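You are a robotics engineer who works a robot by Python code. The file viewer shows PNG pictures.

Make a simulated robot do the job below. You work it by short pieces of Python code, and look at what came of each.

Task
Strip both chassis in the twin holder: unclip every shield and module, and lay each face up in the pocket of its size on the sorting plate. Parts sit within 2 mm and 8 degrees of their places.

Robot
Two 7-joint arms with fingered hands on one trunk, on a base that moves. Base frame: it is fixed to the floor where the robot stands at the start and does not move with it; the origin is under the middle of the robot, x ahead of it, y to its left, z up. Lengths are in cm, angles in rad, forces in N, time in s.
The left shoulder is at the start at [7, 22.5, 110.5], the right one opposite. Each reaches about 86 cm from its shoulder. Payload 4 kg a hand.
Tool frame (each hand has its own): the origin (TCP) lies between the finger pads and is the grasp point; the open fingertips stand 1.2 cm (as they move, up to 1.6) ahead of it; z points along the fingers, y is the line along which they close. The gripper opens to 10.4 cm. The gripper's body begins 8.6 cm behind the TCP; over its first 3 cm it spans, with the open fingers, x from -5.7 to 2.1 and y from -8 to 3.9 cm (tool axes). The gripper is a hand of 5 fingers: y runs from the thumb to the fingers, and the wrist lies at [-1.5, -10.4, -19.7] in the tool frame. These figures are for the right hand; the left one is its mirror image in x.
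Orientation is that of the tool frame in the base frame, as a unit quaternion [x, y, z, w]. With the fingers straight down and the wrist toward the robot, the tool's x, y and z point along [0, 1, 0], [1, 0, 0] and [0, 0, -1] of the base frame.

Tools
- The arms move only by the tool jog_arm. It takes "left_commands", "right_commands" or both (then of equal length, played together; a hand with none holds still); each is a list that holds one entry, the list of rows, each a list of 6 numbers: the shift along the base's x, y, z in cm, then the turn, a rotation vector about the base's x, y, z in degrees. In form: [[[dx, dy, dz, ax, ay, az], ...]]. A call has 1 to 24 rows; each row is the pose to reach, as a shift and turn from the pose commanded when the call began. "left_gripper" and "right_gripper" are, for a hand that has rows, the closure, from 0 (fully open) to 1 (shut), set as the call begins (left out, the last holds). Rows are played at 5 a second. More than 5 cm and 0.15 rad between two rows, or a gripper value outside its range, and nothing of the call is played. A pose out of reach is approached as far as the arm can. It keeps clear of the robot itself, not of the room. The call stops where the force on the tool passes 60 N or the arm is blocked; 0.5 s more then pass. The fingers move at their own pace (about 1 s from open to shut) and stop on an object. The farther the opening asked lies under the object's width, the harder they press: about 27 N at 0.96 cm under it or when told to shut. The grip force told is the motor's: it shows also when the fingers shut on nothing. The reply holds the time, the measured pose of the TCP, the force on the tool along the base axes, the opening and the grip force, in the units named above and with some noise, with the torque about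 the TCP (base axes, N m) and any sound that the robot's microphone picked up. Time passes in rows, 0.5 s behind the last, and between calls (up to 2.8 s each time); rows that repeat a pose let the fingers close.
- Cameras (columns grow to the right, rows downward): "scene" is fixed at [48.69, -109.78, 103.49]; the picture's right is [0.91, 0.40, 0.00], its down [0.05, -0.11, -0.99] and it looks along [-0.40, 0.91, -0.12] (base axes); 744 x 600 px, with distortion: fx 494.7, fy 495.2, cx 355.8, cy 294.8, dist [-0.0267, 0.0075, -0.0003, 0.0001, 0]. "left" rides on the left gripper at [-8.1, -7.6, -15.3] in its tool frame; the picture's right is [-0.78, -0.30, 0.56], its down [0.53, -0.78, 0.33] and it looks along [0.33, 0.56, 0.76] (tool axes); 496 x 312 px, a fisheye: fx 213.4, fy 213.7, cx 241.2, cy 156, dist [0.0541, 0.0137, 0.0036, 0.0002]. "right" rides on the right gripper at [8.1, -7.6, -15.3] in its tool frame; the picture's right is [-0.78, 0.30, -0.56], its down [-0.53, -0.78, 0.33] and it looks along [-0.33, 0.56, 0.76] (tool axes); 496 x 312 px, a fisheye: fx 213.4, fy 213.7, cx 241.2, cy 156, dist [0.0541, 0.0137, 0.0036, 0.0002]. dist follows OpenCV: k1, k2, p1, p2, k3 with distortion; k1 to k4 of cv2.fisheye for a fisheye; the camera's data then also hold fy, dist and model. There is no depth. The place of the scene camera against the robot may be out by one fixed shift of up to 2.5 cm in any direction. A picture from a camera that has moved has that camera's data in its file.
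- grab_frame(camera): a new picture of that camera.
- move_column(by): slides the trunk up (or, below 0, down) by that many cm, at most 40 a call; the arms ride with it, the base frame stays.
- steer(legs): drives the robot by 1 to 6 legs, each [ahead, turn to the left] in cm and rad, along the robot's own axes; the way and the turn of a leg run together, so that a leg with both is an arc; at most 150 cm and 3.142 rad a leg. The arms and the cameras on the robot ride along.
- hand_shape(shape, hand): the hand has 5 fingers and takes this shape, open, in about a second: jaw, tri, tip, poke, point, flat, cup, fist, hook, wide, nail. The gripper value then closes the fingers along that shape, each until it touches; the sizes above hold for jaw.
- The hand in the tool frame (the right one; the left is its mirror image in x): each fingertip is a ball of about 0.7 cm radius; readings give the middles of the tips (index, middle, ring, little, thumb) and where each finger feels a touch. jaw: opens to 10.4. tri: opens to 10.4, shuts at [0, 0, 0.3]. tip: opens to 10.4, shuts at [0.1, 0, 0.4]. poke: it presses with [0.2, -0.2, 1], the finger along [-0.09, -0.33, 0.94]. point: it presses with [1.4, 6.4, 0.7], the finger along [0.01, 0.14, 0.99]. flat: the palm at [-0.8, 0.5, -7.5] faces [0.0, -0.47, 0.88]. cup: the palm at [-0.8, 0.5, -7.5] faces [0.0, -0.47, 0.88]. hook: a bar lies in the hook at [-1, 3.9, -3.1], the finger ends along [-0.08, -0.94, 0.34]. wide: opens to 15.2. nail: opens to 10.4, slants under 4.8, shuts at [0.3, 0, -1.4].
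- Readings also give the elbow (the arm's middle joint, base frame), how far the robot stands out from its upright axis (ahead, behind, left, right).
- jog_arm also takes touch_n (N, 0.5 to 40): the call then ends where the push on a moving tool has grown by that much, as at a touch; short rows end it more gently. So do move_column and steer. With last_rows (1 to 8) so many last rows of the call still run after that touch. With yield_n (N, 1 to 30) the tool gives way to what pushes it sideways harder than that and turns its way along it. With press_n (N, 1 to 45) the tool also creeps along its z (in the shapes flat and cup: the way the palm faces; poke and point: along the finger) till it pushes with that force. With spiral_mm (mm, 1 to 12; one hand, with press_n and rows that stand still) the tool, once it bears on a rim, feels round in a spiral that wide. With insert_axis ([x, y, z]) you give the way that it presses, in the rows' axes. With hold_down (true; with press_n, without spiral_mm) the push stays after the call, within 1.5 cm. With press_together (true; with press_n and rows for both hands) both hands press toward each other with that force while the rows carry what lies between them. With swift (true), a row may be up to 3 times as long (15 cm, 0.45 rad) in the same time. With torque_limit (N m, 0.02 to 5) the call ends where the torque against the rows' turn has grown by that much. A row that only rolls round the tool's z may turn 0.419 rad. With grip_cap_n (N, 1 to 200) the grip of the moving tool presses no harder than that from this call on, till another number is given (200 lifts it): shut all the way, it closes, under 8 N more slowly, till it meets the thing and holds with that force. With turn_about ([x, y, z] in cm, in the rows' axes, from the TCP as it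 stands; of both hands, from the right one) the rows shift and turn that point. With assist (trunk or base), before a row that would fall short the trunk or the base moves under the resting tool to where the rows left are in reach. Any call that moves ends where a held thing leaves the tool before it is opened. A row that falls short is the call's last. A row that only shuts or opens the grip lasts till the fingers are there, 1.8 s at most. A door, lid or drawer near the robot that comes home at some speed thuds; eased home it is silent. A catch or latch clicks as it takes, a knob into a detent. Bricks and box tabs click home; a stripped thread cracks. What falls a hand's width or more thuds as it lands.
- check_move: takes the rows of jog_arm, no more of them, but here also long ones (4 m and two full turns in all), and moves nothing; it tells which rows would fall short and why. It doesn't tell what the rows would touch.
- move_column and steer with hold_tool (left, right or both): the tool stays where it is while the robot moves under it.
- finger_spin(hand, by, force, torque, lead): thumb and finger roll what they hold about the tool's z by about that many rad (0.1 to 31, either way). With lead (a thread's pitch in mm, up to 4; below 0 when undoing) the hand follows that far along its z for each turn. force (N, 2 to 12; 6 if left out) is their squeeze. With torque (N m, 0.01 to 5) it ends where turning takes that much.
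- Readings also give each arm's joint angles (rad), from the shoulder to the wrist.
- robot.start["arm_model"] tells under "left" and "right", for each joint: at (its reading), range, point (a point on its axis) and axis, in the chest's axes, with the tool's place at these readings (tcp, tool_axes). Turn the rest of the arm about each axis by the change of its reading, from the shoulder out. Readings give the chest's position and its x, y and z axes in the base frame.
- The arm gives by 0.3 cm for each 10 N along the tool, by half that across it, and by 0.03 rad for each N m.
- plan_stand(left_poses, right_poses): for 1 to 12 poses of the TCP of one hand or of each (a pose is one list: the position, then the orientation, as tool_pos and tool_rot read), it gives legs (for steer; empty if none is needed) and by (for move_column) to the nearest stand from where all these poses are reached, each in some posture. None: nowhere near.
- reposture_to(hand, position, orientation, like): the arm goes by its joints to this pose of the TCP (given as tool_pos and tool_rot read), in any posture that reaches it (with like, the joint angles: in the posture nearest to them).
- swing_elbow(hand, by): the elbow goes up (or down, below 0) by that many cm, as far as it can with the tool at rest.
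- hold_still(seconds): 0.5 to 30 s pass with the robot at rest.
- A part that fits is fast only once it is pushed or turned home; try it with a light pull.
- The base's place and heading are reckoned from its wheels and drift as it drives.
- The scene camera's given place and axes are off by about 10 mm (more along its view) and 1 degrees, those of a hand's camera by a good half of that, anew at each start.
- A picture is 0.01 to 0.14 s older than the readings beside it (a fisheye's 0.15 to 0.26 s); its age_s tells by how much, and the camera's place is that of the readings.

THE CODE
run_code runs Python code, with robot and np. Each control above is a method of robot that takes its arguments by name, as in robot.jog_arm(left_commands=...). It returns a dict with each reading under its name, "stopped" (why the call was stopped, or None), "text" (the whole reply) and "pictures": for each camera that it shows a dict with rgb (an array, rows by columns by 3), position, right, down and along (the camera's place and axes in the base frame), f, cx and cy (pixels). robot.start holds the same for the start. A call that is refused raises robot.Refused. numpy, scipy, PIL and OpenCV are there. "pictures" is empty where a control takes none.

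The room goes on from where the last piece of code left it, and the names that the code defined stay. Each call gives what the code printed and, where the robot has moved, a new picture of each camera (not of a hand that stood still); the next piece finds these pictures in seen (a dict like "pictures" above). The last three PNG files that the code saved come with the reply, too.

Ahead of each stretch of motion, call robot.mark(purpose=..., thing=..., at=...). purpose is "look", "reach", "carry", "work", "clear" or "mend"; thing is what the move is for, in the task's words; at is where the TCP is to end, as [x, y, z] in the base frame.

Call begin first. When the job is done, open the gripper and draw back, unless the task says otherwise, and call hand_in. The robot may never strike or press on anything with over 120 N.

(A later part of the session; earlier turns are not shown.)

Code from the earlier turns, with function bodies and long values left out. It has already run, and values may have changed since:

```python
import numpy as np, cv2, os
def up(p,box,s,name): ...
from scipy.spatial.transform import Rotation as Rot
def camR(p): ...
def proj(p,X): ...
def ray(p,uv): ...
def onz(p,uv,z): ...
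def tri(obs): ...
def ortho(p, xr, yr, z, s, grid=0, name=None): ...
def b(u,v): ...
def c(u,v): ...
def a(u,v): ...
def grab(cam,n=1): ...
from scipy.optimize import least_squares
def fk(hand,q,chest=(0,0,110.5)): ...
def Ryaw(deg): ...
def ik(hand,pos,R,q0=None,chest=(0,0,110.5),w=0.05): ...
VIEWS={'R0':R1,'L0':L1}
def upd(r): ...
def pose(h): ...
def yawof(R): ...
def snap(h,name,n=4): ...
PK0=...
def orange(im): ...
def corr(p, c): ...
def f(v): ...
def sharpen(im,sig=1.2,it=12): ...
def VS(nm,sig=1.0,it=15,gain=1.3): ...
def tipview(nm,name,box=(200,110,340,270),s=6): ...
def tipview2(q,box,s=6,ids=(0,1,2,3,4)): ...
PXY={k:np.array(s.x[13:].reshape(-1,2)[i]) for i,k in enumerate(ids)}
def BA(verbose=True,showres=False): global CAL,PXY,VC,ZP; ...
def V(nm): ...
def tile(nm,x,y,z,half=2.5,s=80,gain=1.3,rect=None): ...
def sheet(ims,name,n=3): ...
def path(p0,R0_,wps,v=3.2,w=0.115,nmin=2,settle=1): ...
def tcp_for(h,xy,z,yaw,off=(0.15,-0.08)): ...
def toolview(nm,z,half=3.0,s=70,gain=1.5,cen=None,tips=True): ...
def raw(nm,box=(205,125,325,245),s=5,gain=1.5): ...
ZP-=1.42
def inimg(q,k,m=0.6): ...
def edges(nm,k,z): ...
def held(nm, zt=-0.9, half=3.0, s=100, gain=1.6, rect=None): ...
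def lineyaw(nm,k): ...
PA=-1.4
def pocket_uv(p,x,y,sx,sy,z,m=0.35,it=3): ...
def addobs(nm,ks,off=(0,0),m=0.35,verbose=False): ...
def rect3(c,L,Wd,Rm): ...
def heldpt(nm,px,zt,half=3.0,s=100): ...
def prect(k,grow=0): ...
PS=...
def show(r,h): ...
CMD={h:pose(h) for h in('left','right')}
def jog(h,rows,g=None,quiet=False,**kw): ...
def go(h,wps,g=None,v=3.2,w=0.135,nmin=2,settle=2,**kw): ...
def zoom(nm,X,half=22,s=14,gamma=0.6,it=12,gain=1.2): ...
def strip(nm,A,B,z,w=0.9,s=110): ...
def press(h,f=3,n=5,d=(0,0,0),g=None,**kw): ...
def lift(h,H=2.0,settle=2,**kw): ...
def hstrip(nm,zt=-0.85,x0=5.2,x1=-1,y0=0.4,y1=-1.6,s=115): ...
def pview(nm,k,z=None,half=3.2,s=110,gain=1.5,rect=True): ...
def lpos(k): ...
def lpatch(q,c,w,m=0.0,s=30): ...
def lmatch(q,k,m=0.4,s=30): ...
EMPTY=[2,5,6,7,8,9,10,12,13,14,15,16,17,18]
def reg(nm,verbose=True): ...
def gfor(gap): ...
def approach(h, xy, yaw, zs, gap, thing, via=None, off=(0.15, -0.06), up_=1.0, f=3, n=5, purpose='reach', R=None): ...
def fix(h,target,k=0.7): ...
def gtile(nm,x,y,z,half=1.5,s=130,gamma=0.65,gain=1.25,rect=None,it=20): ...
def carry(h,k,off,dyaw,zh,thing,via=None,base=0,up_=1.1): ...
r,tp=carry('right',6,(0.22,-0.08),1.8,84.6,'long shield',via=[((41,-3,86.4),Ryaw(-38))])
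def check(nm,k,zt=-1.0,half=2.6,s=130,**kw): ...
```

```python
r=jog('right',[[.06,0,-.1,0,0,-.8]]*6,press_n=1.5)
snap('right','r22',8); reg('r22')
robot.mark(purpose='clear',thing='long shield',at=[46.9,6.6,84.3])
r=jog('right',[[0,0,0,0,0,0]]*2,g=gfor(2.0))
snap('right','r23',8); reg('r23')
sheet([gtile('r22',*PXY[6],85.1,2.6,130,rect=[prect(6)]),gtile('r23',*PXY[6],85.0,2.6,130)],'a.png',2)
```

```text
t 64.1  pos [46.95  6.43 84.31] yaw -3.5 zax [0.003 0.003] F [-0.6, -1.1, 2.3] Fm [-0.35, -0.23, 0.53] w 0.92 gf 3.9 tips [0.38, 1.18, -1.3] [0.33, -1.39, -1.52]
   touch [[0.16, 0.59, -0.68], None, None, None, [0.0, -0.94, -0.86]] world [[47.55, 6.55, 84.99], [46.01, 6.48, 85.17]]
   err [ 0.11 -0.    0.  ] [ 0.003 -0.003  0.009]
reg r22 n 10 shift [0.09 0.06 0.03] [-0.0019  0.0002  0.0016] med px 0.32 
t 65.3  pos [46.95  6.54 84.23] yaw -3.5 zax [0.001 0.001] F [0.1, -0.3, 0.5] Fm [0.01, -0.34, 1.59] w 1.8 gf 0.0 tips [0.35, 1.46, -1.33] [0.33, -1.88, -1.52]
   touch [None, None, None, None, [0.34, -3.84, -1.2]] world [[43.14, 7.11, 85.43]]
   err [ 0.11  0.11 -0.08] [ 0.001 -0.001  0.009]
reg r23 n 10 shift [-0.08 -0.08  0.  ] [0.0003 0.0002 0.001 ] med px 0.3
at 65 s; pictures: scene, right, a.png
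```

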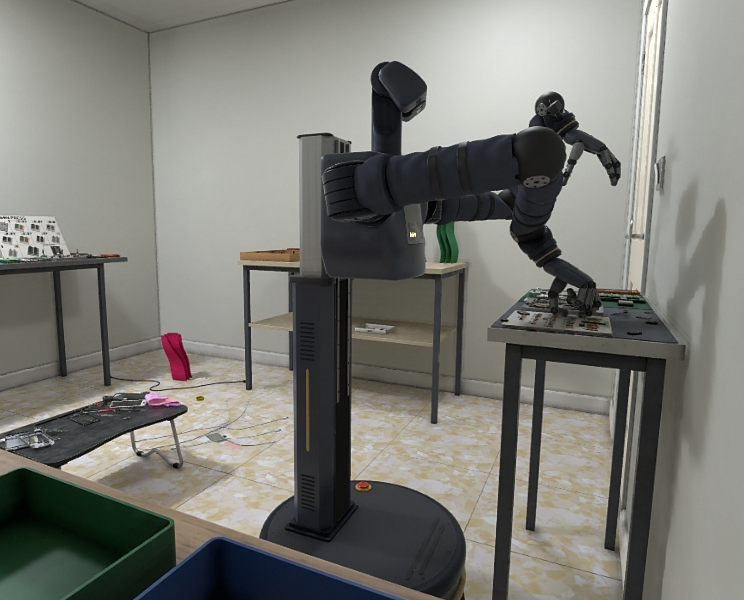

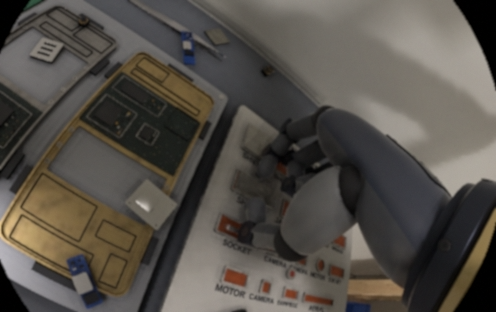

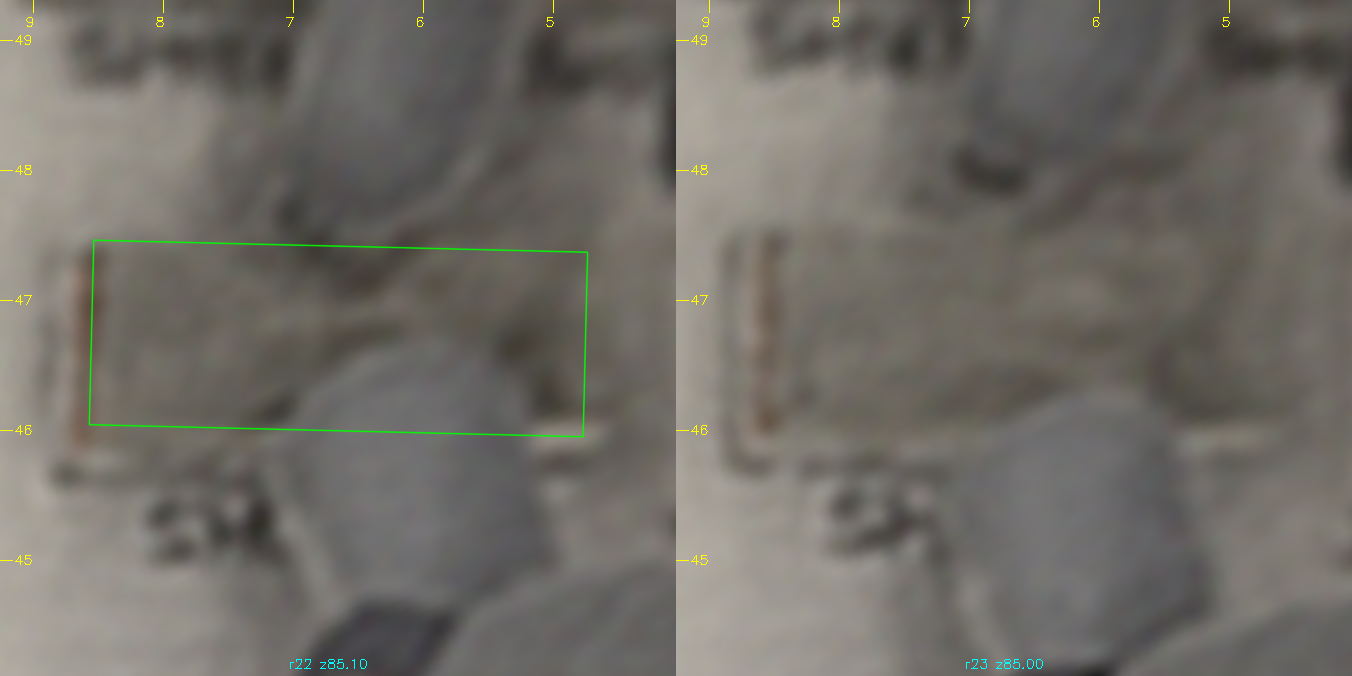

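```python
def seat(h,xy,drags,ztop,thing,f=2.0,rise=0.55,yaw=None):
    # shut fingertips on top of the part, light press, small slides
    p,R=CMD[h]; R2=R if yaw is None else Ryaw(yaw); sg=1 if h=='right' else -1
    tp=np.r_[xy,ztop-0.68+0.2]-R2@np.array([0.35*sg,-0.2,0])
    robot.mark(purpose='work',thing=thing,at=[float(x) for x in tp-[0,0,.2]])
    top=max(p[2],tp[2]+0.3)
    if np.linalg.norm(p[:2]-tp[:2])<1.5 and p[2]<tp[2]+.25:
        jog(h,[[0,0,top-p[2],0,0,0]],quiet=True)
    go(h,[(np.r_[tp[:2],min(top,tp[2]+.6)],R2),(tp,R2,0.3)],g=1.0,settle=0,nmin=3,quiet=True)
    rows=[[0,0,0,0,0,0]]*4; cur=np.zeros(2)
    for d in drags:
        d=np.array(d,float); n=int(np.ceil(np.linalg.norm(d)/0.12))
        for i in range(n): cur=cur+d/n; rows.append([cur[0],cur[1],0,0,0,0])
    rows+=[rows[-1]]*2
    return jog(h,rows,press_n=f)
r=seat('right',(46.7,6.55),[(0,0.4)],85.08,'long shield')
snap('right','r24',8); reg('r24')
sheet([gtile('r24',*PXY[6],85.0,2.6,130,rect=[prect(6)]),gtile('r24',*PXY[6],85.0,2.6,130)],'a.png',2)
```

```text
t 69.3  pos [46.93  6.65 84.27] yaw -3.6 zax [0.003 0.003] F [1.3, -0.7, 2.9] Fm [0.4, 0.65, 1.5] w 0.0 gf 4.0 tips [0.42, 0.37, -1.37] [0.26, -0.86, -1.61]
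   err [0.05 0.06 0.  ] [ 0.003 -0.003  0.008]
reg r24 n 10 shift [-0.09 -0.07  0.02] [0.0003 0.     0.0011] med px 0.23
at 69 s; pictures: scene, right, a.png
```

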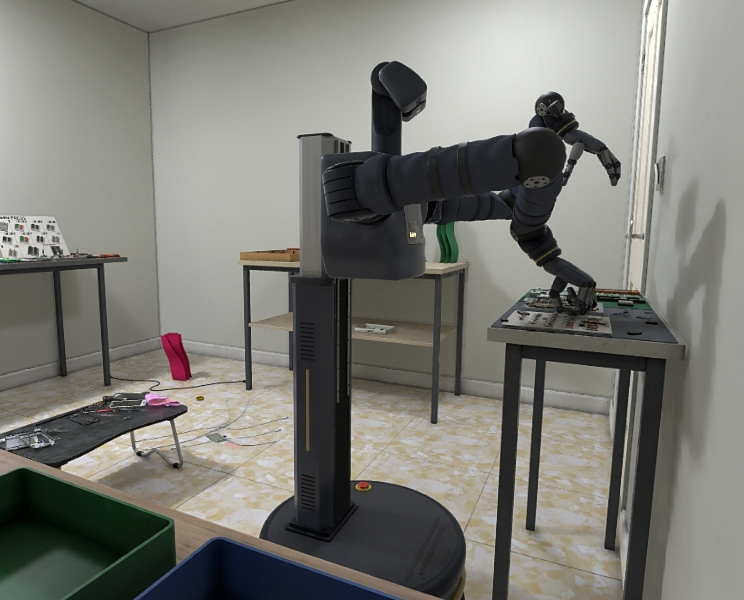

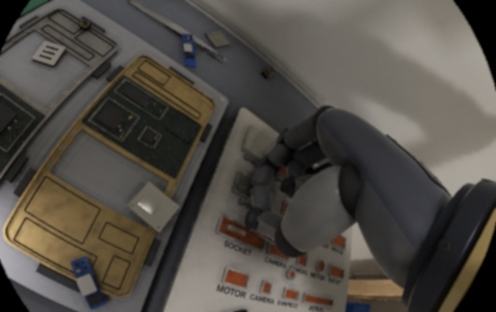

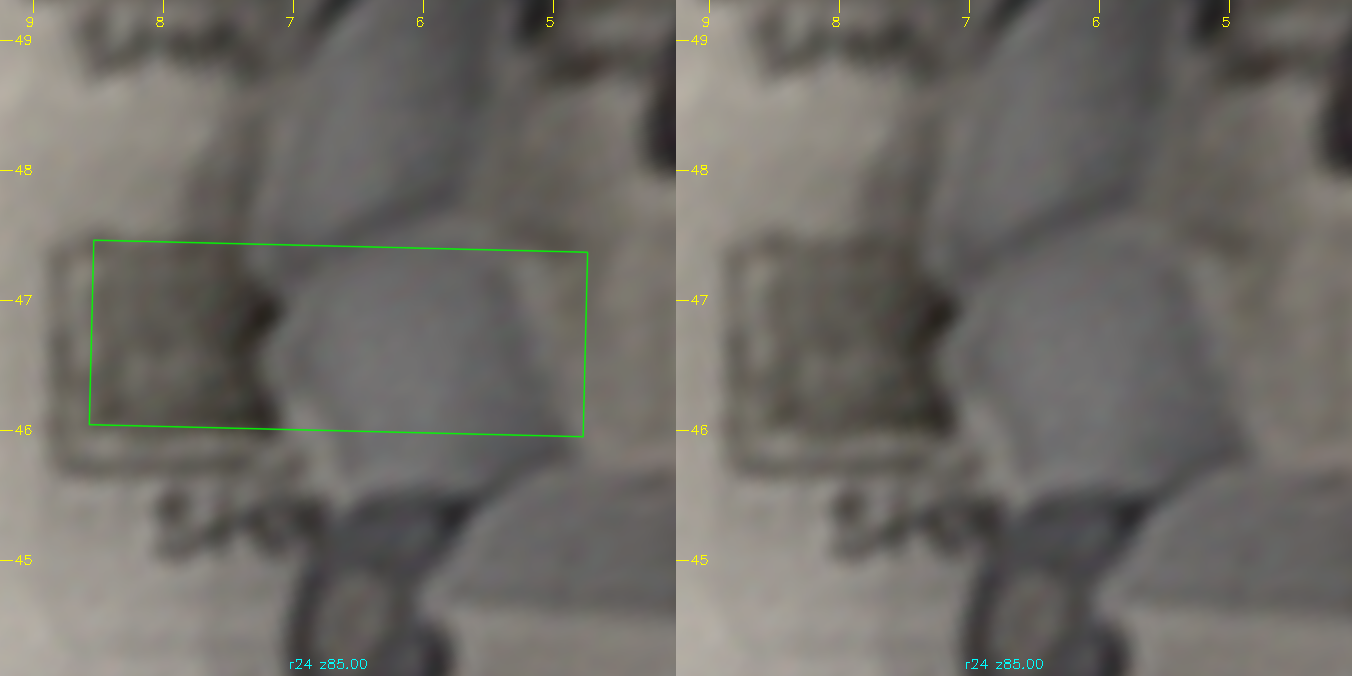

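```python
reg('r2',False)
rc=[(50.8,-0.88,4.4,0.42,-12.5)]
sheet([gtile(n,50.8,-0.9,85.2,2.8,85,rect=rc) for n in('r2','r20','r18')],'a.png',3)
def bright(nm,gamma=0.55,gain=1.25,it=12):
    q=V(nm); q['rgb']=(np.clip((sharpen(q['rgb'],1.0,it)/255.)**gamma*gain,0,1)*255).astype(np.uint8); return q
sheet([ortho(bright(n),(31,58),(8,14),84.5,36,1) for n in('r19','r20','r18','r16','r21','r9','r1')],'b.png',7)
sheet([cv2.resize(bright(n)['rgb'],None,fx=1.6,fy=1.6,interpolation=cv2.INTER_CUBIC) for n in('r16','r18','r2','r20')],'c.png',2)
```

```text
at 69 s; pictures: a.png, b.png, c.png
```

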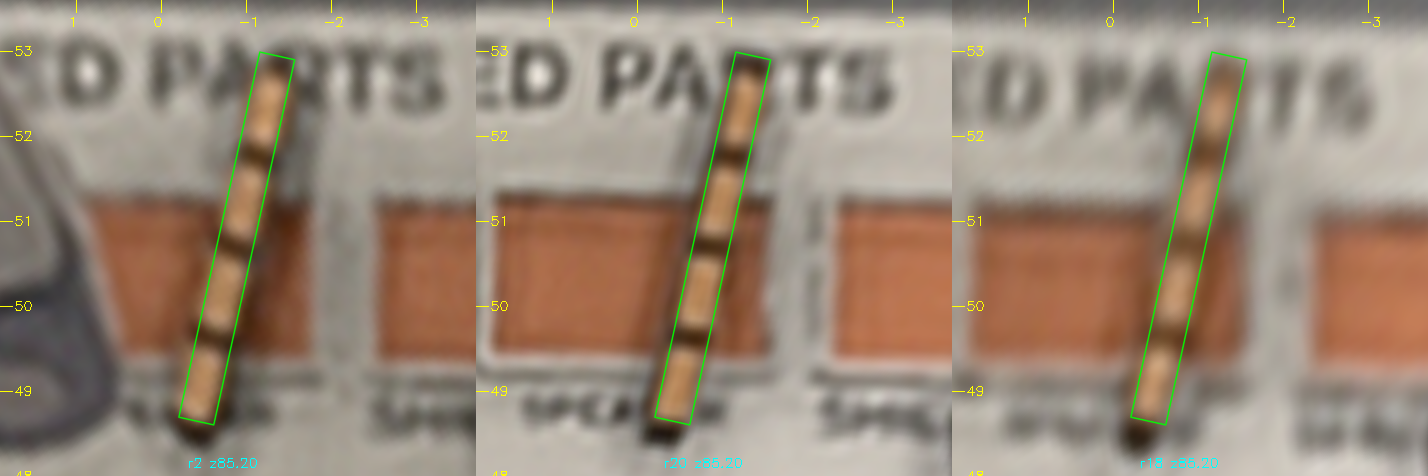

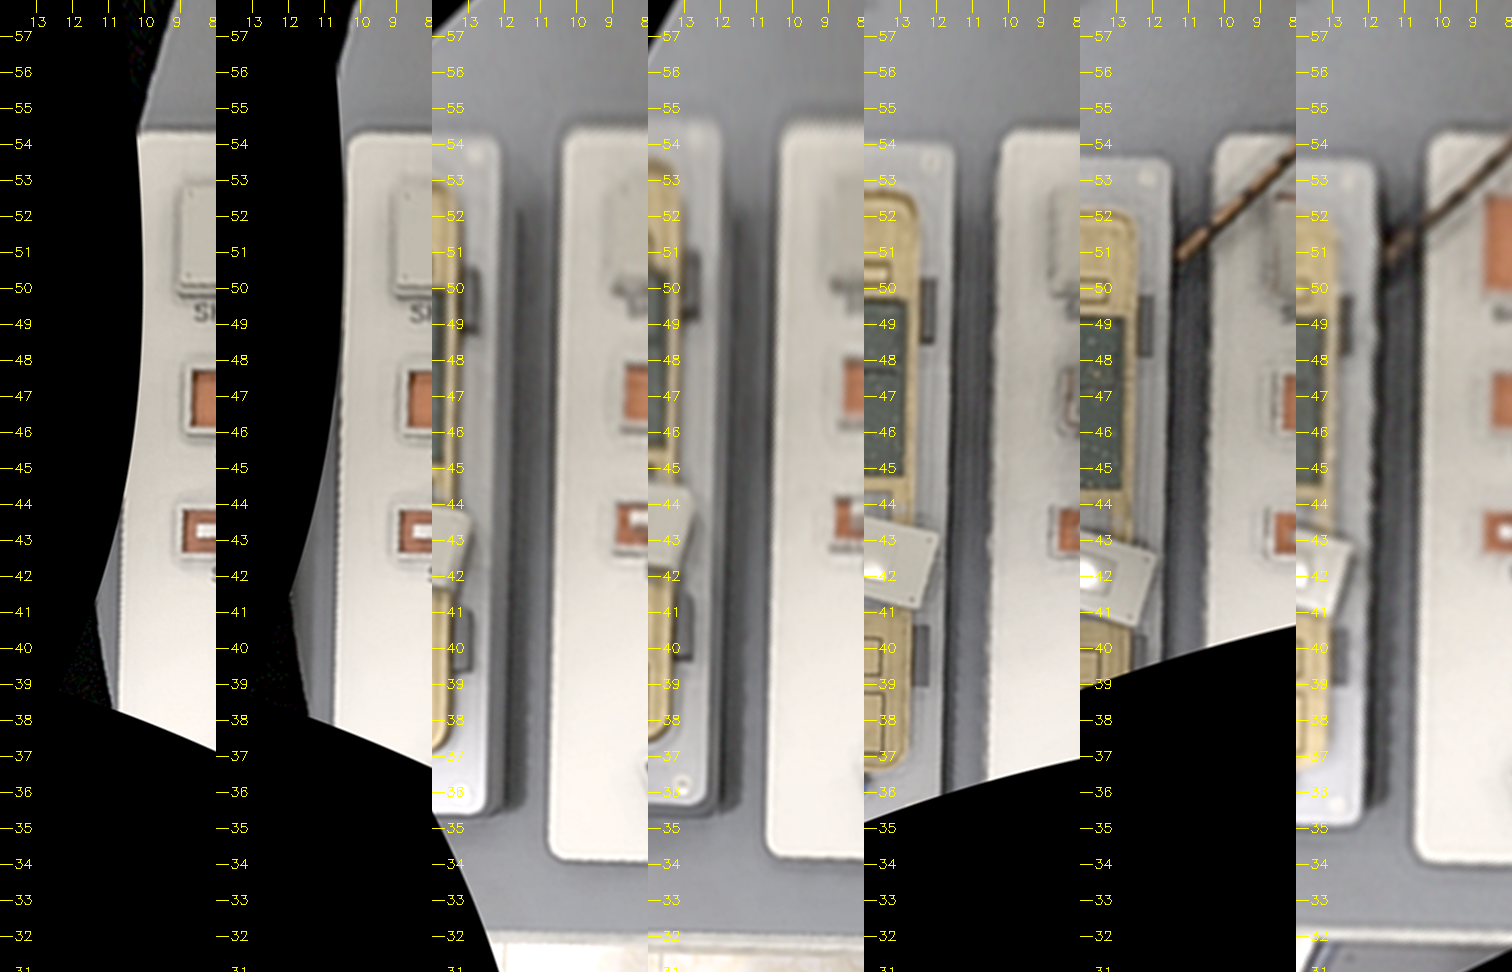

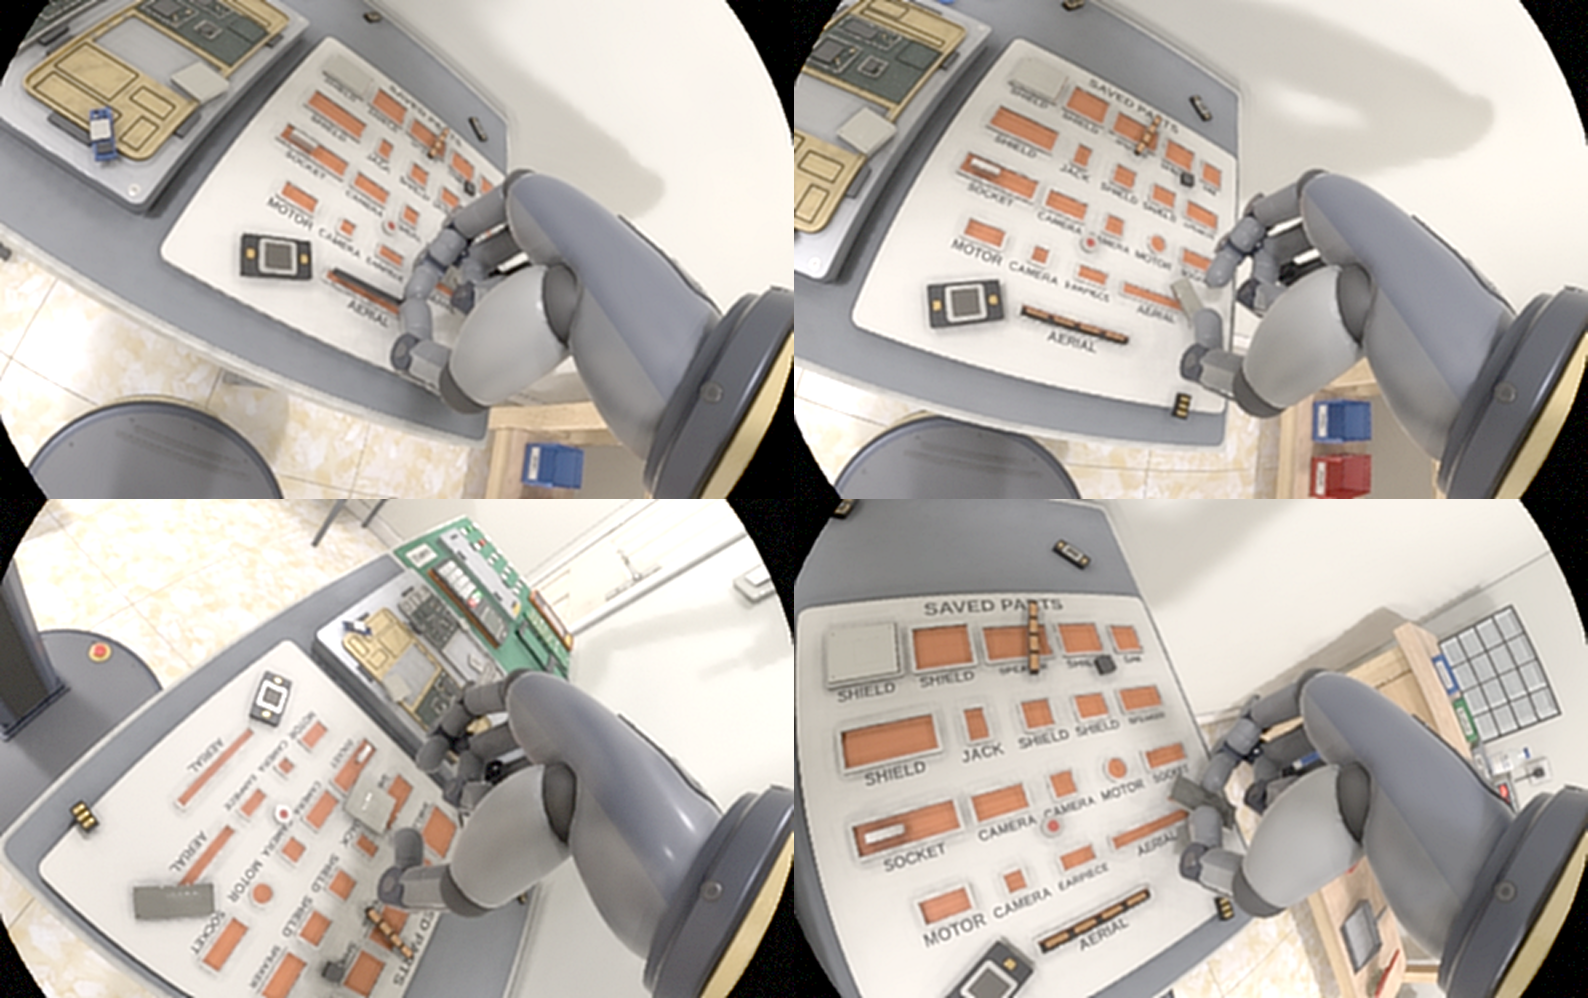

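```python
p,R=CMD['right']
tp,tR=tcp_for('right',(51.5,-1.05),84,77.7,off=(0.26,-0.08))
r=approach('right',(51.5,-1.05),77.7,85.0,1.3,'short aerial',via=[(p+[0,0,1.2],R,1.0)],off=(0.26,-0.08))
r=press('right',2.5,6,d=fix('right',tp,.4))
snap('right','r25',6); reg('r25')
sheet([held('r25',-.95,3.5,100,1.5),gtile('r25',43.1,7.5,85.1,1.75,200)],'a.png',2)
```

```text
t 72.6  pos [51.95 -0.92 84.46] yaw 77.7 zax [-0.002  0.004] F [-0.3, 0.5, 0.1] Fm None w 1.22 gf 0.1 tips [0.23, 1.27, -1.29] [0.2, -1.39, -1.51]
   err [ 0.18  0.11 -0.04] [0.004 0.002 0.   ]
t 74.0  pos [51.97 -1.06 84.24] yaw 77.7 zax [-0.001  0.006] F [0.9, 0.5, 2.0] Fm [-0.27, 0.1, 1.63] w 1.25 gf 0.1 tips [0.34, 1.26, -1.4] [0.2, -1.39, -1.51]
   touch [[0.46, 1.52, -0.68], None, None, None, [0.13, -1.42, -0.68]] world [[51.84, 0.52, 84.93], [51.54, -2.42, 84.91]]
   err [0.27 0.01 0.08] [0.006 0.001 0.   ]
reg r25 n 28 shift [ 0.03 -0.    0.06] [-0.0008  0.0002 -0.0015] med px 0.32
at 74 s; pictures: scene, right, a.png
```

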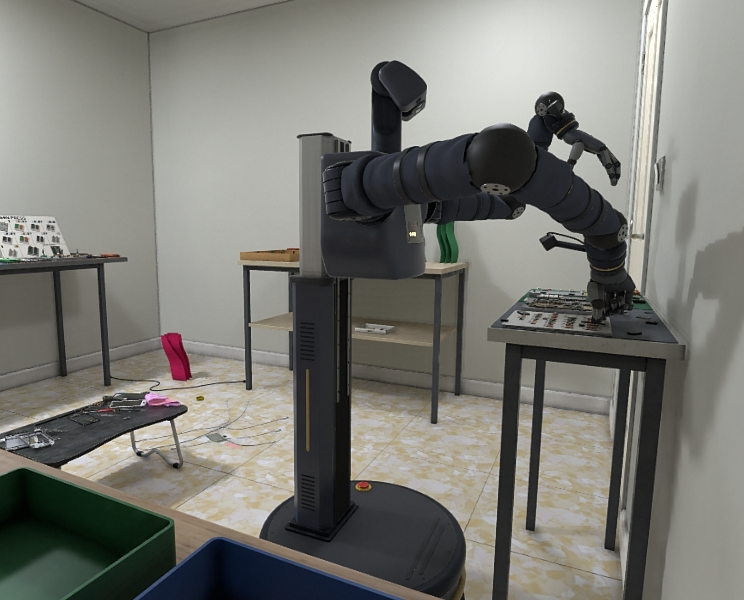

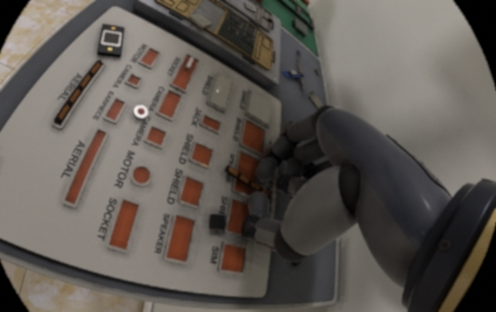

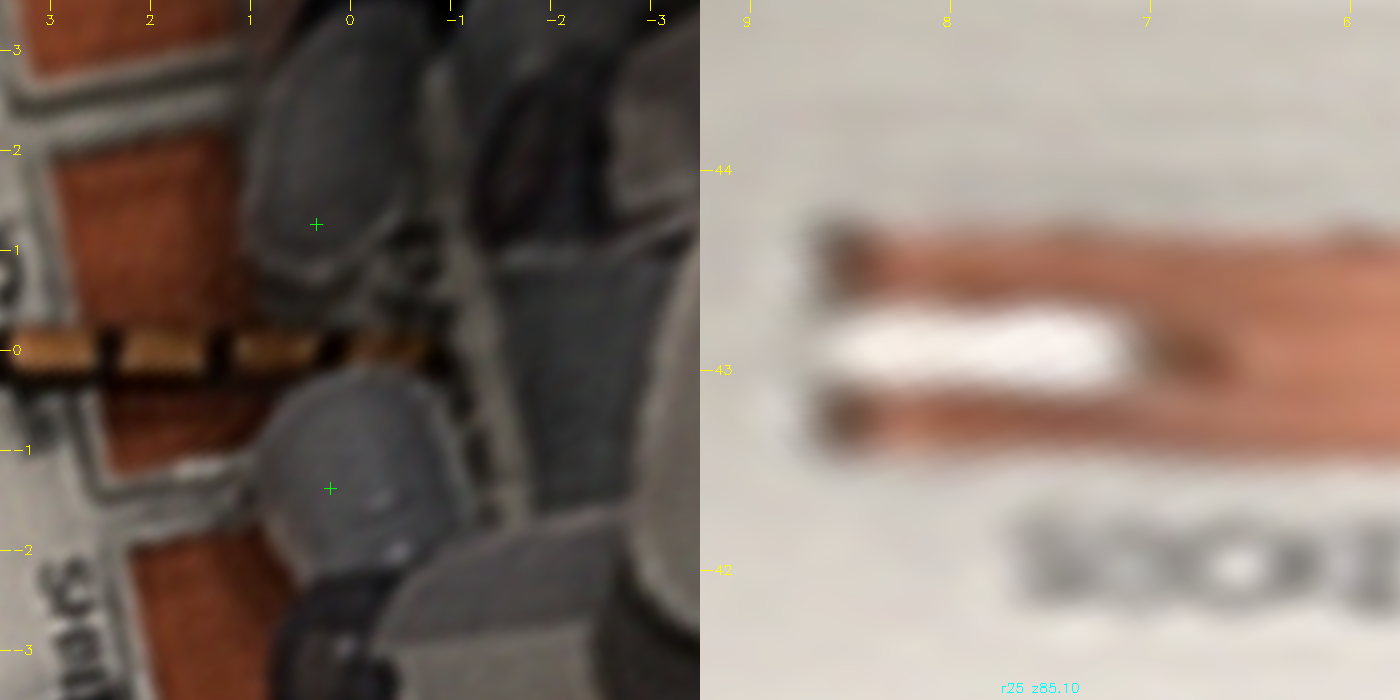

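```python
r=press('right',2.5,3,g=1.0,grip_cap_n=4)
robot.mark(purpose='carry',thing='short aerial',at=[39.7,-4.5,84.5])
r=lift('right',2.0)
snap('right','r26',8); reg('r26')
sheet([held('r26',-.95,4,90,1.6),cv2.resize(raw('r26'),(720,720))],'a.png',2)
sheet([gtile(n,48.6,-4.4,85.2,1.2,160) for n in('r25','r26')]+[gtile(n,36.9,0.8,85.15,3.2,60) for n in('r25',)],'b.png',3)
```

```text
t 75.1  pos [51.83 -0.9  84.  ] yaw 77.7 zax [-0.002  0.004] F [-0.1, 1.4, 1.8] Fm [0.01, 1.02, 2.94] w 0.26 gf 4.3 tips [0.42, 0.6, -1.39] [0.14, -0.99, -1.63]
   touch [[0.18, 0.41, -0.83], None, None, None, [0.06, -0.53, -0.99]] world [[51.74, -0.46, 84.83], [51.66, -1.41, 84.99]]
   err [0.13 0.17 0.08] [0.004 0.002 0.   ]
t 76.3  pos [51.82 -0.95 86.11] yaw 77.6 zax [-0.002  0.004] F [-0.7, -0.4, -0.4] Fm [0.2, 0.07, 0.11] w 0.0 gf 4.6 tips [0.4, 0.59, -1.34] [0.25, -1.01, -1.44]
   touch [[-0.08, 0.1, -0.7], None, None, None, [-0.09, -0.4, -0.71]] world [[51.92, -0.87, 86.81], [51.82, -1.36, 86.82]]
   err [0.12 0.12 0.19] [ 0.004  0.002 -0.002]
reg r26 n 29 shift [-0.08 -0.11  0.02] [-0.0006  0.0011 -0.0002] med px 0.24
at 76 s; pictures: scene, right, a.png, b.png
```

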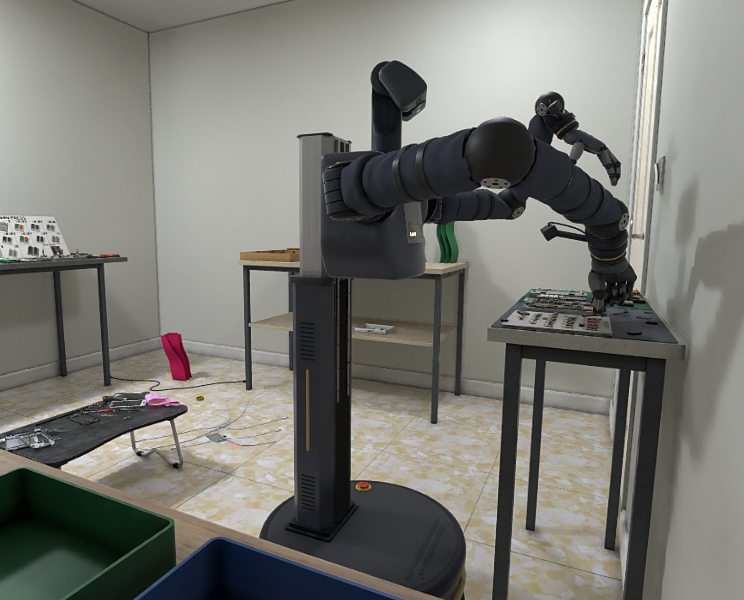

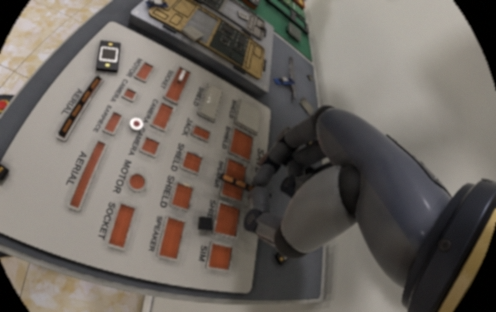

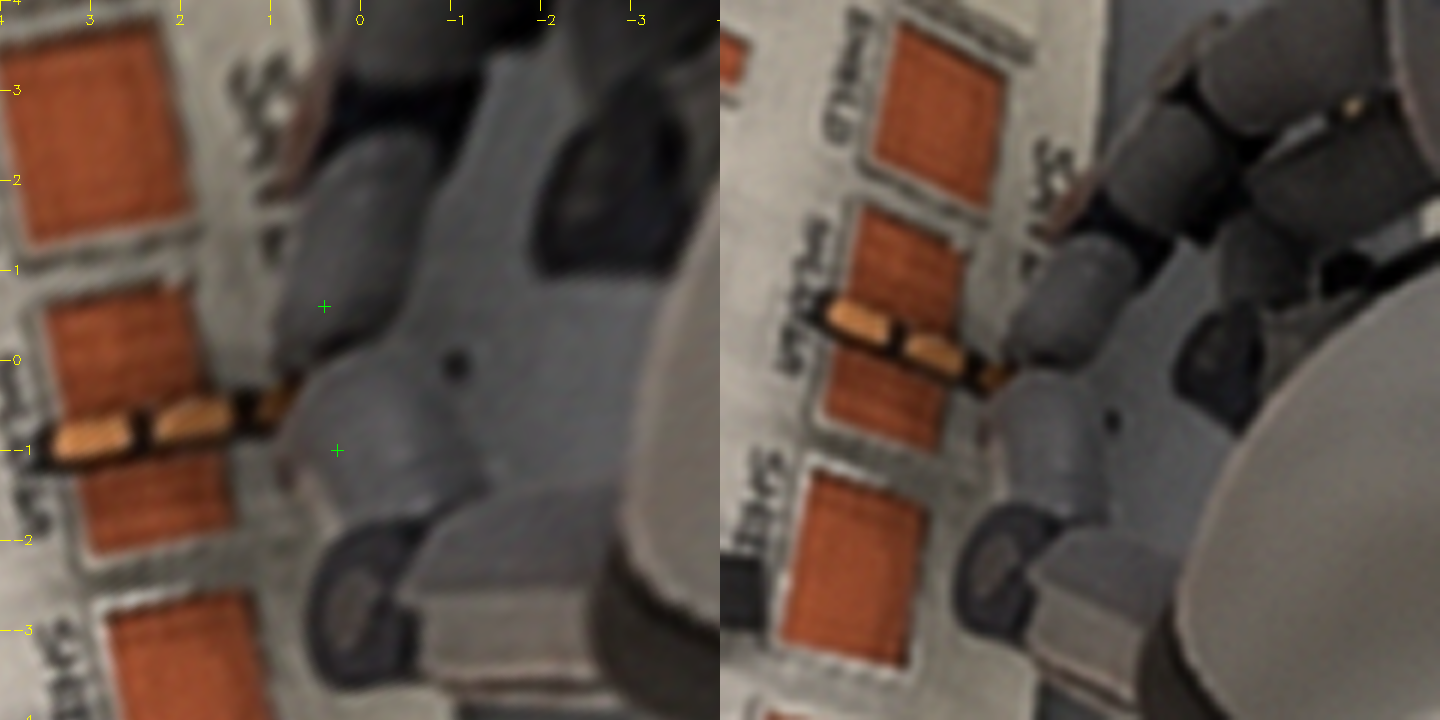

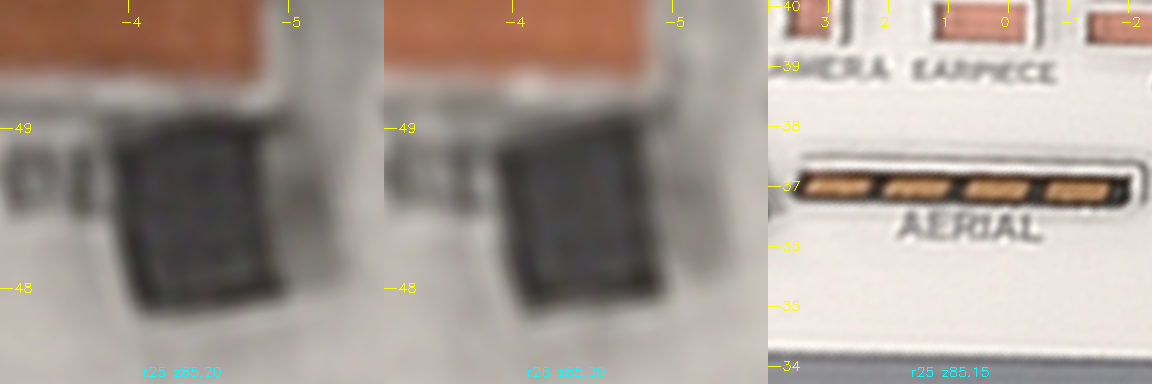

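```python
def pk_center(k,nms):
    out=[]
    for nm in nms:
        uv,xy,fr=pocket_uv(V(nm),*PXY[k],*PK0[k][2:],ZP,it=5); e=edges(nm,k,ZP); out.append(xy); print(k,nm,np.round(xy,2),'size %.2f %.2f'%(e[1]-e[0],e[4]-e[3]),'edge mid',np.round([(e[0]+e[1])/2,(e[3]+e[4])/2],2))
    return np.mean(out,0)
PXY[19]=pk_center(19,['r25','r26']); EMPTY.append(19)
def camtool(nm):
    q=V(nm); pp,R=q['tool']; return R.T@(q['position']-pp)
def barfit(nm,A,B,L,zt,xp,zp):
    # A,B apparent ends of top centre line in plane zt; top is at height zp where x=xp
    C=camtool(nm); a=np.r_[A,zt]-C; b=np.r_[B,zt]-C
    def f(v):
        P,Q=C+a*v[0],C+b*v[1]; t=(xp-P[0])/(Q[0]-P[0]); return [np.linalg.norm(P-Q)-L,(P+(Q-P)*t)[2]-zp]
    v=least_squares(f,[1,1]).x; P,Q=C+a*v[0],C+b*v[1]; d=P-Q
    print('ends',P.round(2),Q.round(2),'centre',((P+Q)/2).round(2),'yaw %.1f droop %.1f'%(-np.degrees(np.arctan2(d[1],d[0])),np.degrees(np.arcsin(d[2]/L))))
    return P,Q
P_,Q_=barfit('r26',(3.52,-.97),(-1.2,-.07),4.4,-.95,-.08,-.87)
```

```text
19 r25 [39.54 -3.58] size 0.54 4.51 edge mid [ 0.09 -0.23]
19 r26 [39.54 -3.57] size 0.54 4.54 edge mid [ 0.09 -0.22]
ends [ 3.19 -0.48 -0.07] [-1.08 -0.17 -1.11] centre [ 1.05 -0.33 -0.59] yaw 4.2 droop 13.7
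at 76 s; pictures: none, as the robot has not moved
```

```python
PS[19]=(.55,4.54)
r,tp=carry('right',19,(1.09,-0.33),4.2,85.35,'short aerial',via=[((49,-2,86.9),Ryaw(60))]); print(tp)
snap('right','r27',10); reg('r27')
def toolpts(nm,pts):
    q=V(nm); p=VIEWS[nm]; pp,R=p['tool']; sh=R@VC[nm][:3] if nm in VC else 0
    return [(pp+sh+R@np.array(x)).round(2) for x in pts]
print(toolpts('r27',[P_,Q_]), PXY[19])
sheet([held('r27',-.95,4,90,1.4),gtile('r27',*PXY[19],85.4,3,120,rect=[prect(19)])],'a.png',2)
```

```text
t 79.6  pos [39.81 -4.8  85.49] yaw -5.3 zax [0.001 0.001] F [-0.5, 0.1, -0.4] Fm [0.02, -0.09, -0.17] w 0.0 gf 4.1 tips [0.39, 0.44, -1.33] [0.27, -1.05, -1.54]
   touch [[-0.09, -0.12, -0.89], None, None, None, [-0.1, -0.43, -0.66]] world [[39.68, -4.88, 86.38], [39.37, -4.86, 86.15]]
   err [ 0.05 -0.11  0.14] [ 0.001 -0.001  0.006]
[39.76291323 -4.6894944  85.35      ]
reg r27 n 26 shift [0.08 0.07 0.06] [0.0004 0.0005 0.0001] med px 0.16 
[array([39.7 , -1.51, 85.63]), array([39.62, -5.78, 86.66])] [39.54085355 -3.57249418]
at 80 s; pictures: scene, right, a.png
```

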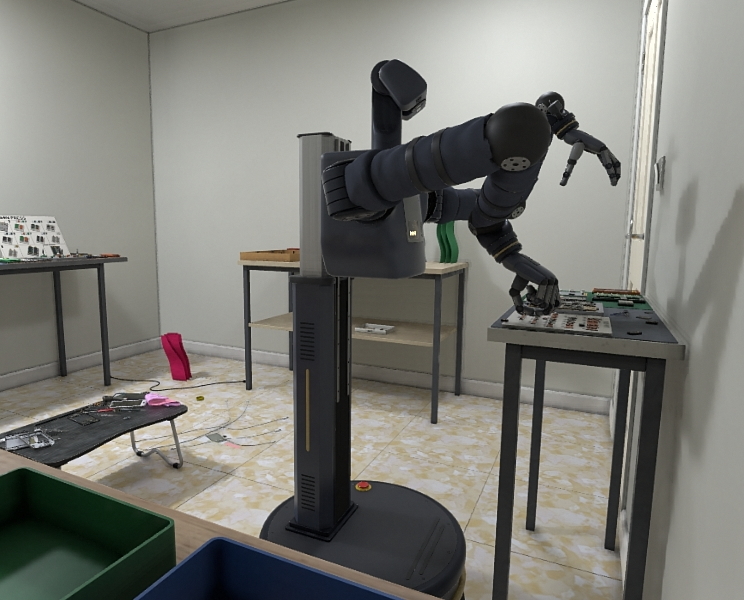

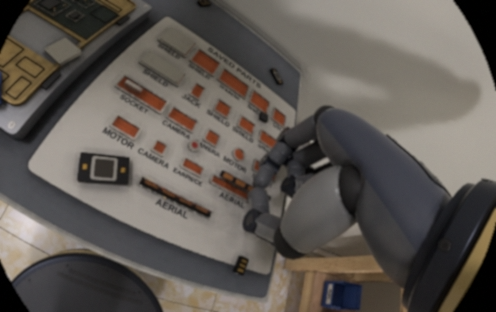

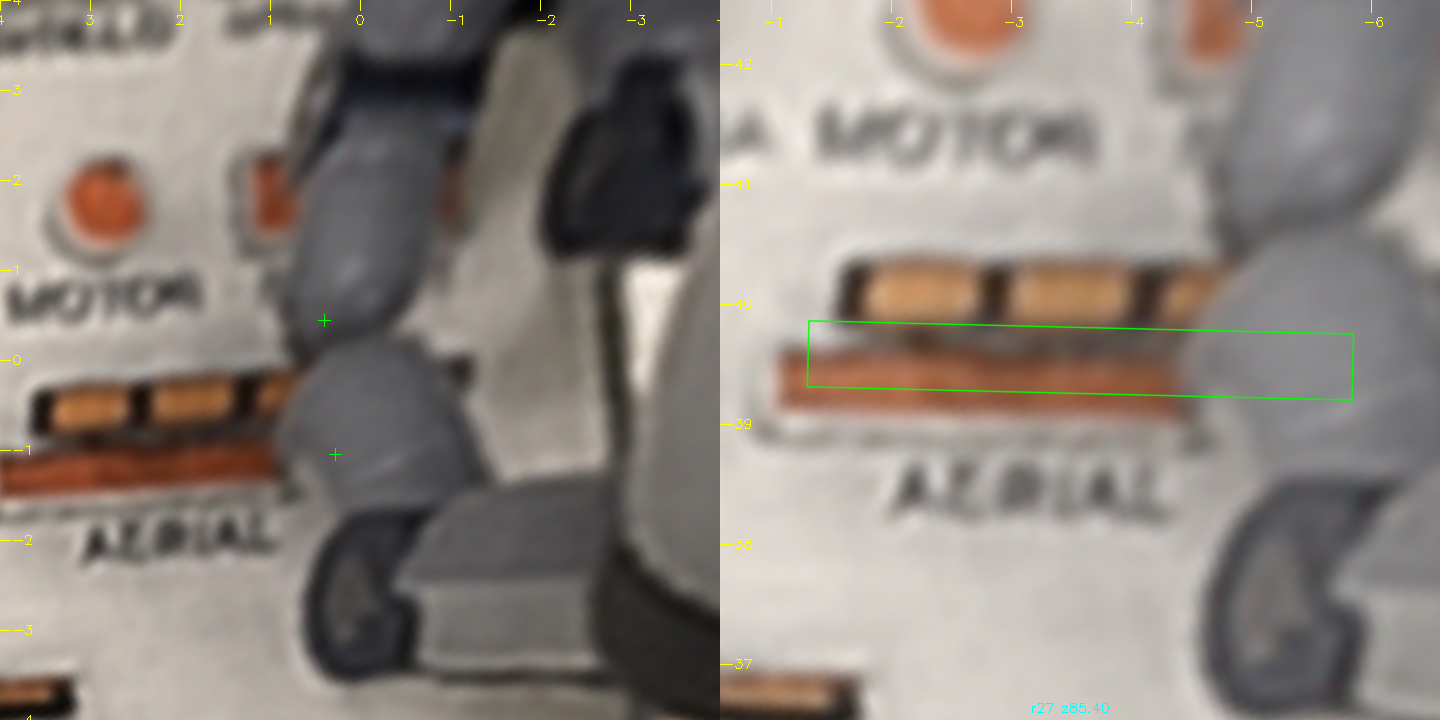

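```python
P_,Q_=barfit('r27',(3.55,-.56),(-1.22,-.15),4.4,-.95,-.08,-.9)
print(toolpts('r27',[P_,Q_]))
def turn_to(h,pt_tool,world_xy,yaw,z,nm=None):
    # rows' shift so that a tool point comes to world_xy with the given hand yaw
    p,R=pose(h); sh=(R@VC[nm][:3])*0.6 if nm in VC else np.zeros(3)
    dy=yaw-yawof(R); R2=Rot.from_euler('z',dy,degrees=True).as_matrix()@R
    d=np.r_[world_xy,0]-(p+sh+R2@np.array(pt_tool)); d[2]=z-p[2]; return list(d)+[0,0,dy]
d=P_-Q_; ya=-np.degrees(np.arctan2(d[1],d[0]))
row=turn_to('right',(P_+Q_)/2+[0.04,0,0],PXY[19],PA-ya,84.95,'r27'); print(np.round(row,2))
r=jog('right',[np.array(row)*[1,1,.4,1,1,1]*.8,np.array(row)*[1,1,.75,1,1,1],row,row,row,row])
snap('right','r28',10); reg('r28')
sheet([held('r28',-.95,4,90,1.4),gtile('r28',*PXY[19],85.1,3,120,rect=[prect(19)])],'a.png',2)
```

```text
ends [3.16 0.03 0.09] [-1.04 -0.3  -1.19] centre [ 1.06 -0.13 -0.55] yaw -4.4 droop 16.9
[array([40.21, -1.58, 85.47]), array([39.5 , -5.74, 86.74])]
[-0.13  0.09 -0.54  0.    0.    8.28]
t 80.9  pos [39.72 -4.37 84.95] yaw 2.8 zax [ 0.001 -0.001] F [-0.1, -0.1, -0.3] Fm [0.01, -0.02, 0.13] w 0.0 gf 3.8 tips [0.39, 0.44, -1.33] [0.27, -1.05, -1.54]
   touch [[0.03, 0.0, -0.87], None, None, None, [-0.11, -0.48, -0.71]] world [[39.72, -4.34, 85.82], [39.25, -4.5, 85.66]]
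   err [0.08 0.23 0.14] [-0.001 -0.001  0.003]
reg r28 n 24 shift [0.03 0.09 0.03] [ 0.0003 -0.0001  0.0001] med px 0.22
at 81 s; pictures: scene, right, a.png
```

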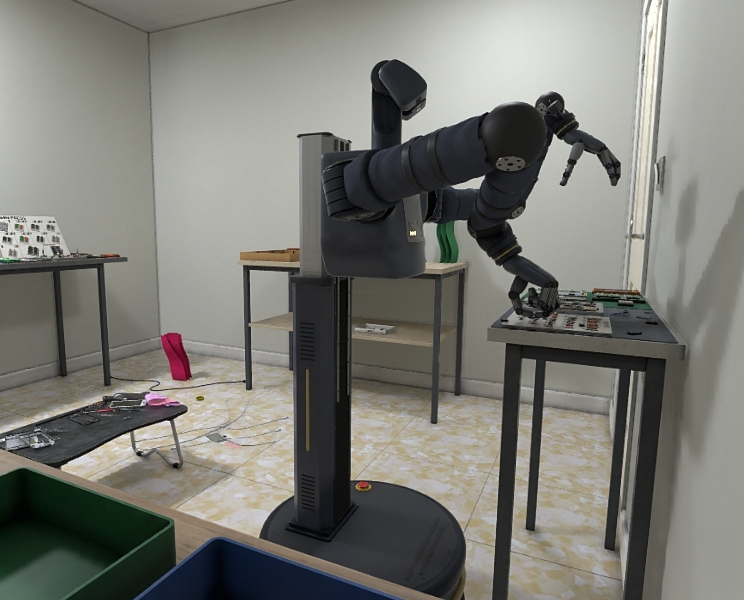

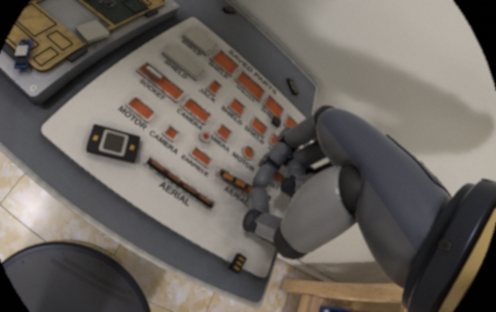

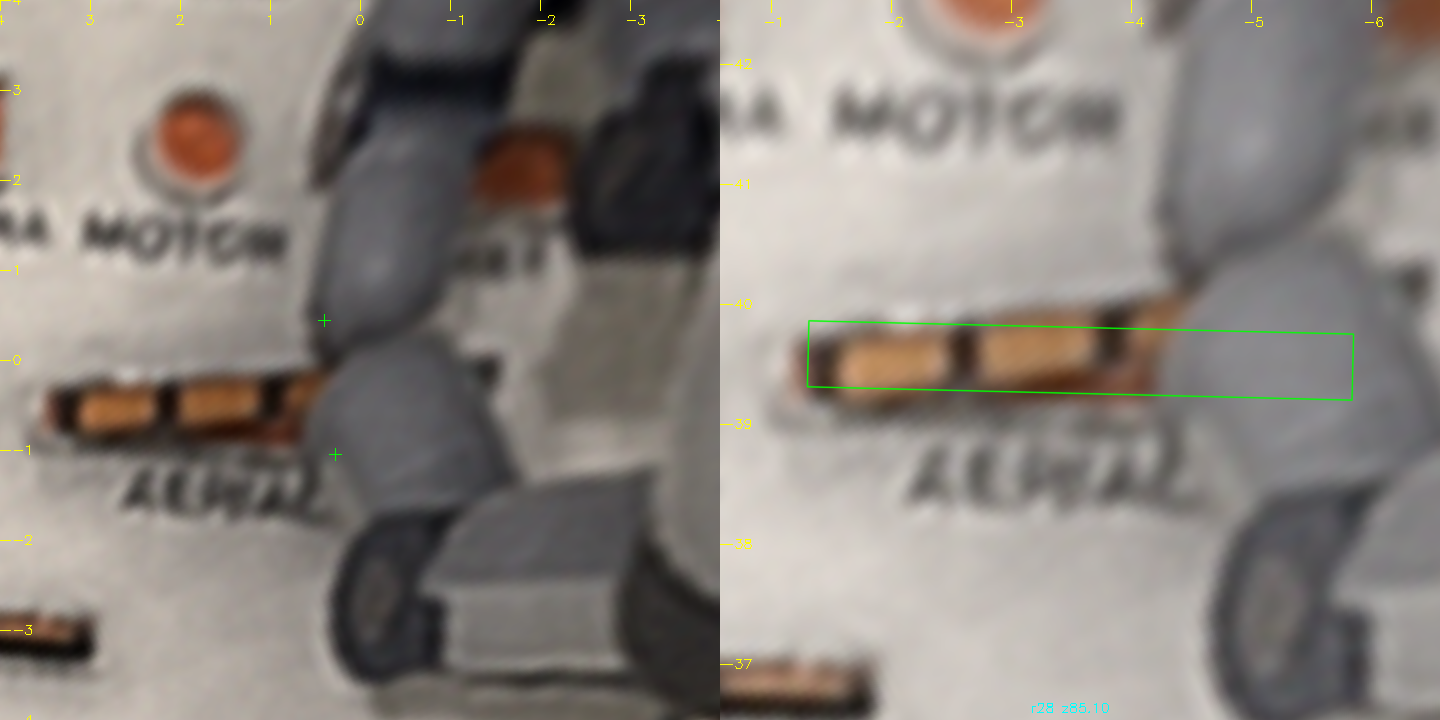

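```python
for nm,p in VIEWS.items():
    if p['hand']=='right':
        pp,R=p['tool']; print(nm,(R.T@(p['position']-pp)).round(2),(R.T@p['along']).round(3), p['age_s'], (R@VC[nm][:3]).round(2) if nm in VC else '')
for i in range(4):
    q=robot.grab_frame(camera='right')['pictures']['right']; print(q['position'],q['age_s'])
print(r['pictures'].keys(), r['pictures']['right']['position'] if 'right' in r['pictures'] else None)
```

```text
R0 [  7.99  -7.66 -15.46] [-0.334  0.555  0.762] 0.196 [-0.   -0.   -0.01]
r1 [  8.01  -7.59 -15.21] [-0.334  0.556  0.761] 0.203 [0.02 0.04 0.26]
r2 [  8.21  -7.71 -15.23] [-0.334  0.556  0.761] 0.216 [ 0.02 -0.06  0.01]
r3 [  8.06  -7.74 -15.27] [-0.334  0.558  0.76 ] 0.192 [ 0.02 -0.12  0.15]
r4 [  8.08  -7.74 -15.33] [-0.336  0.556  0.76 ] 0.203 
r5 [  8.09  -7.91 -15.29] [-0.334  0.559  0.759] 0.207 [ 0.02  0.12 -0.05]
r6 [  8.15  -7.74 -15.52] [-0.336  0.555  0.761] 0.211 [-0.03  0.01 -0.11]
r7 [  7.86  -7.75 -15.27] [-0.335  0.555  0.762] 0.186 [ 0.03  0.03 -0.02]
r8 [  7.97  -7.68 -15.32] [-0.334  0.559  0.759] 0.192 [-0.   -0.   -0.01]
r9 [  7.95  -7.72 -15.19] [-0.334  0.557  0.76 ] 0.198 [ 0.01 -0.    0.01]
r10 [  7.99  -7.79 -15.24] [-0.336  0.557  0.759] 0.212 
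r11 [  7.97  -7.76 -15.28] [-0.335  0.556  0.761] 0.215 [ 0.05 -0.02 -0.03]
r12 [  8.04  -7.71 -15.26] [-0.336  0.554  0.762] 0.187 [-0.05 -0.03  0.02]
r13 [  8.06  -7.68 -15.47] [-0.332  0.556  0.762] 0.194 [-0.01  0.02 -0.04]
r14 [  7.91  -7.78 -15.17] [-0.331  0.557  0.762] 0.213 
r15 [  8.05  -7.7  -15.27] [-0.333  0.556  0.762] 0.187 [-0.02  0.03  0.03]
r16 [  8.26  -7.62 -15.17] [-0.335  0.556  0.761] 0.193 [-0.03 -0.08  0.08]
r17 [  8.11  -7.75 -15.35] [-0.333  0.557  0.761] 0.198 [ 0.05  0.02 -0.  ]
r18 [  8.1   -7.74 -15.25] [-0.334  0.556  0.761] 0.202 [ 0.01 -0.01  0.11]
r19 [  8.15  -7.69 -15.27] [-0.333  0.555  0.762] 0.193 [ 0.08 -0.12  0.06]
r20 [  8.02  -7.36 -15.24] [-0.335  0.555  0.761] 0.215 [ 0.02  0.05 -0.01]
r21 [  7.98  -7.59 -15.28] [-0.337  0.555  0.76 ] 0.187 [-0.03 -0.04  0.03]
r22 [  7.92  -7.83 -15.16] [-0.334  0.556  0.761] 0.191 [0.09 0.06 0.03]
r23 [  8.    -7.65 -15.25] [-0.332  0.557  0.761] 0.194 [-0.08 -0.08  0.  ]
r24 [  8.06  -7.6  -15.29] [-0.332  0.558  0.761] 0.203 [-0.09 -0.07  0.02]
r25 [  8.39  -7.69 -15.22] [-0.335  0.555  0.761] 0.214 [ 0.03 -0.    0.06]
r26 [  8.11  -7.67 -15.26] [-0.334  0.556  0.761] 0.186 [-0.08 -0.11  0.02]
r27 [  8.11  -7.71 -15.3 ] [-0.335  0.556  0.761] 0.194 [0.08 0.07 0.06]
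r28 [  7.81  -7.69 -15.34] [-0.334  0.556  0.761] 0.197 [0.03 0.09 0.03]
[ 31.63   3.07 100.27] 0.197
[ 31.63   3.07 100.27] 0.197
[ 31.63   3.07 100.27] 0.197
[ 31.63   3.07 100.27] 0.197
dict_keys([]) None
at 81 s; pictures: none, as the robot has not moved
```

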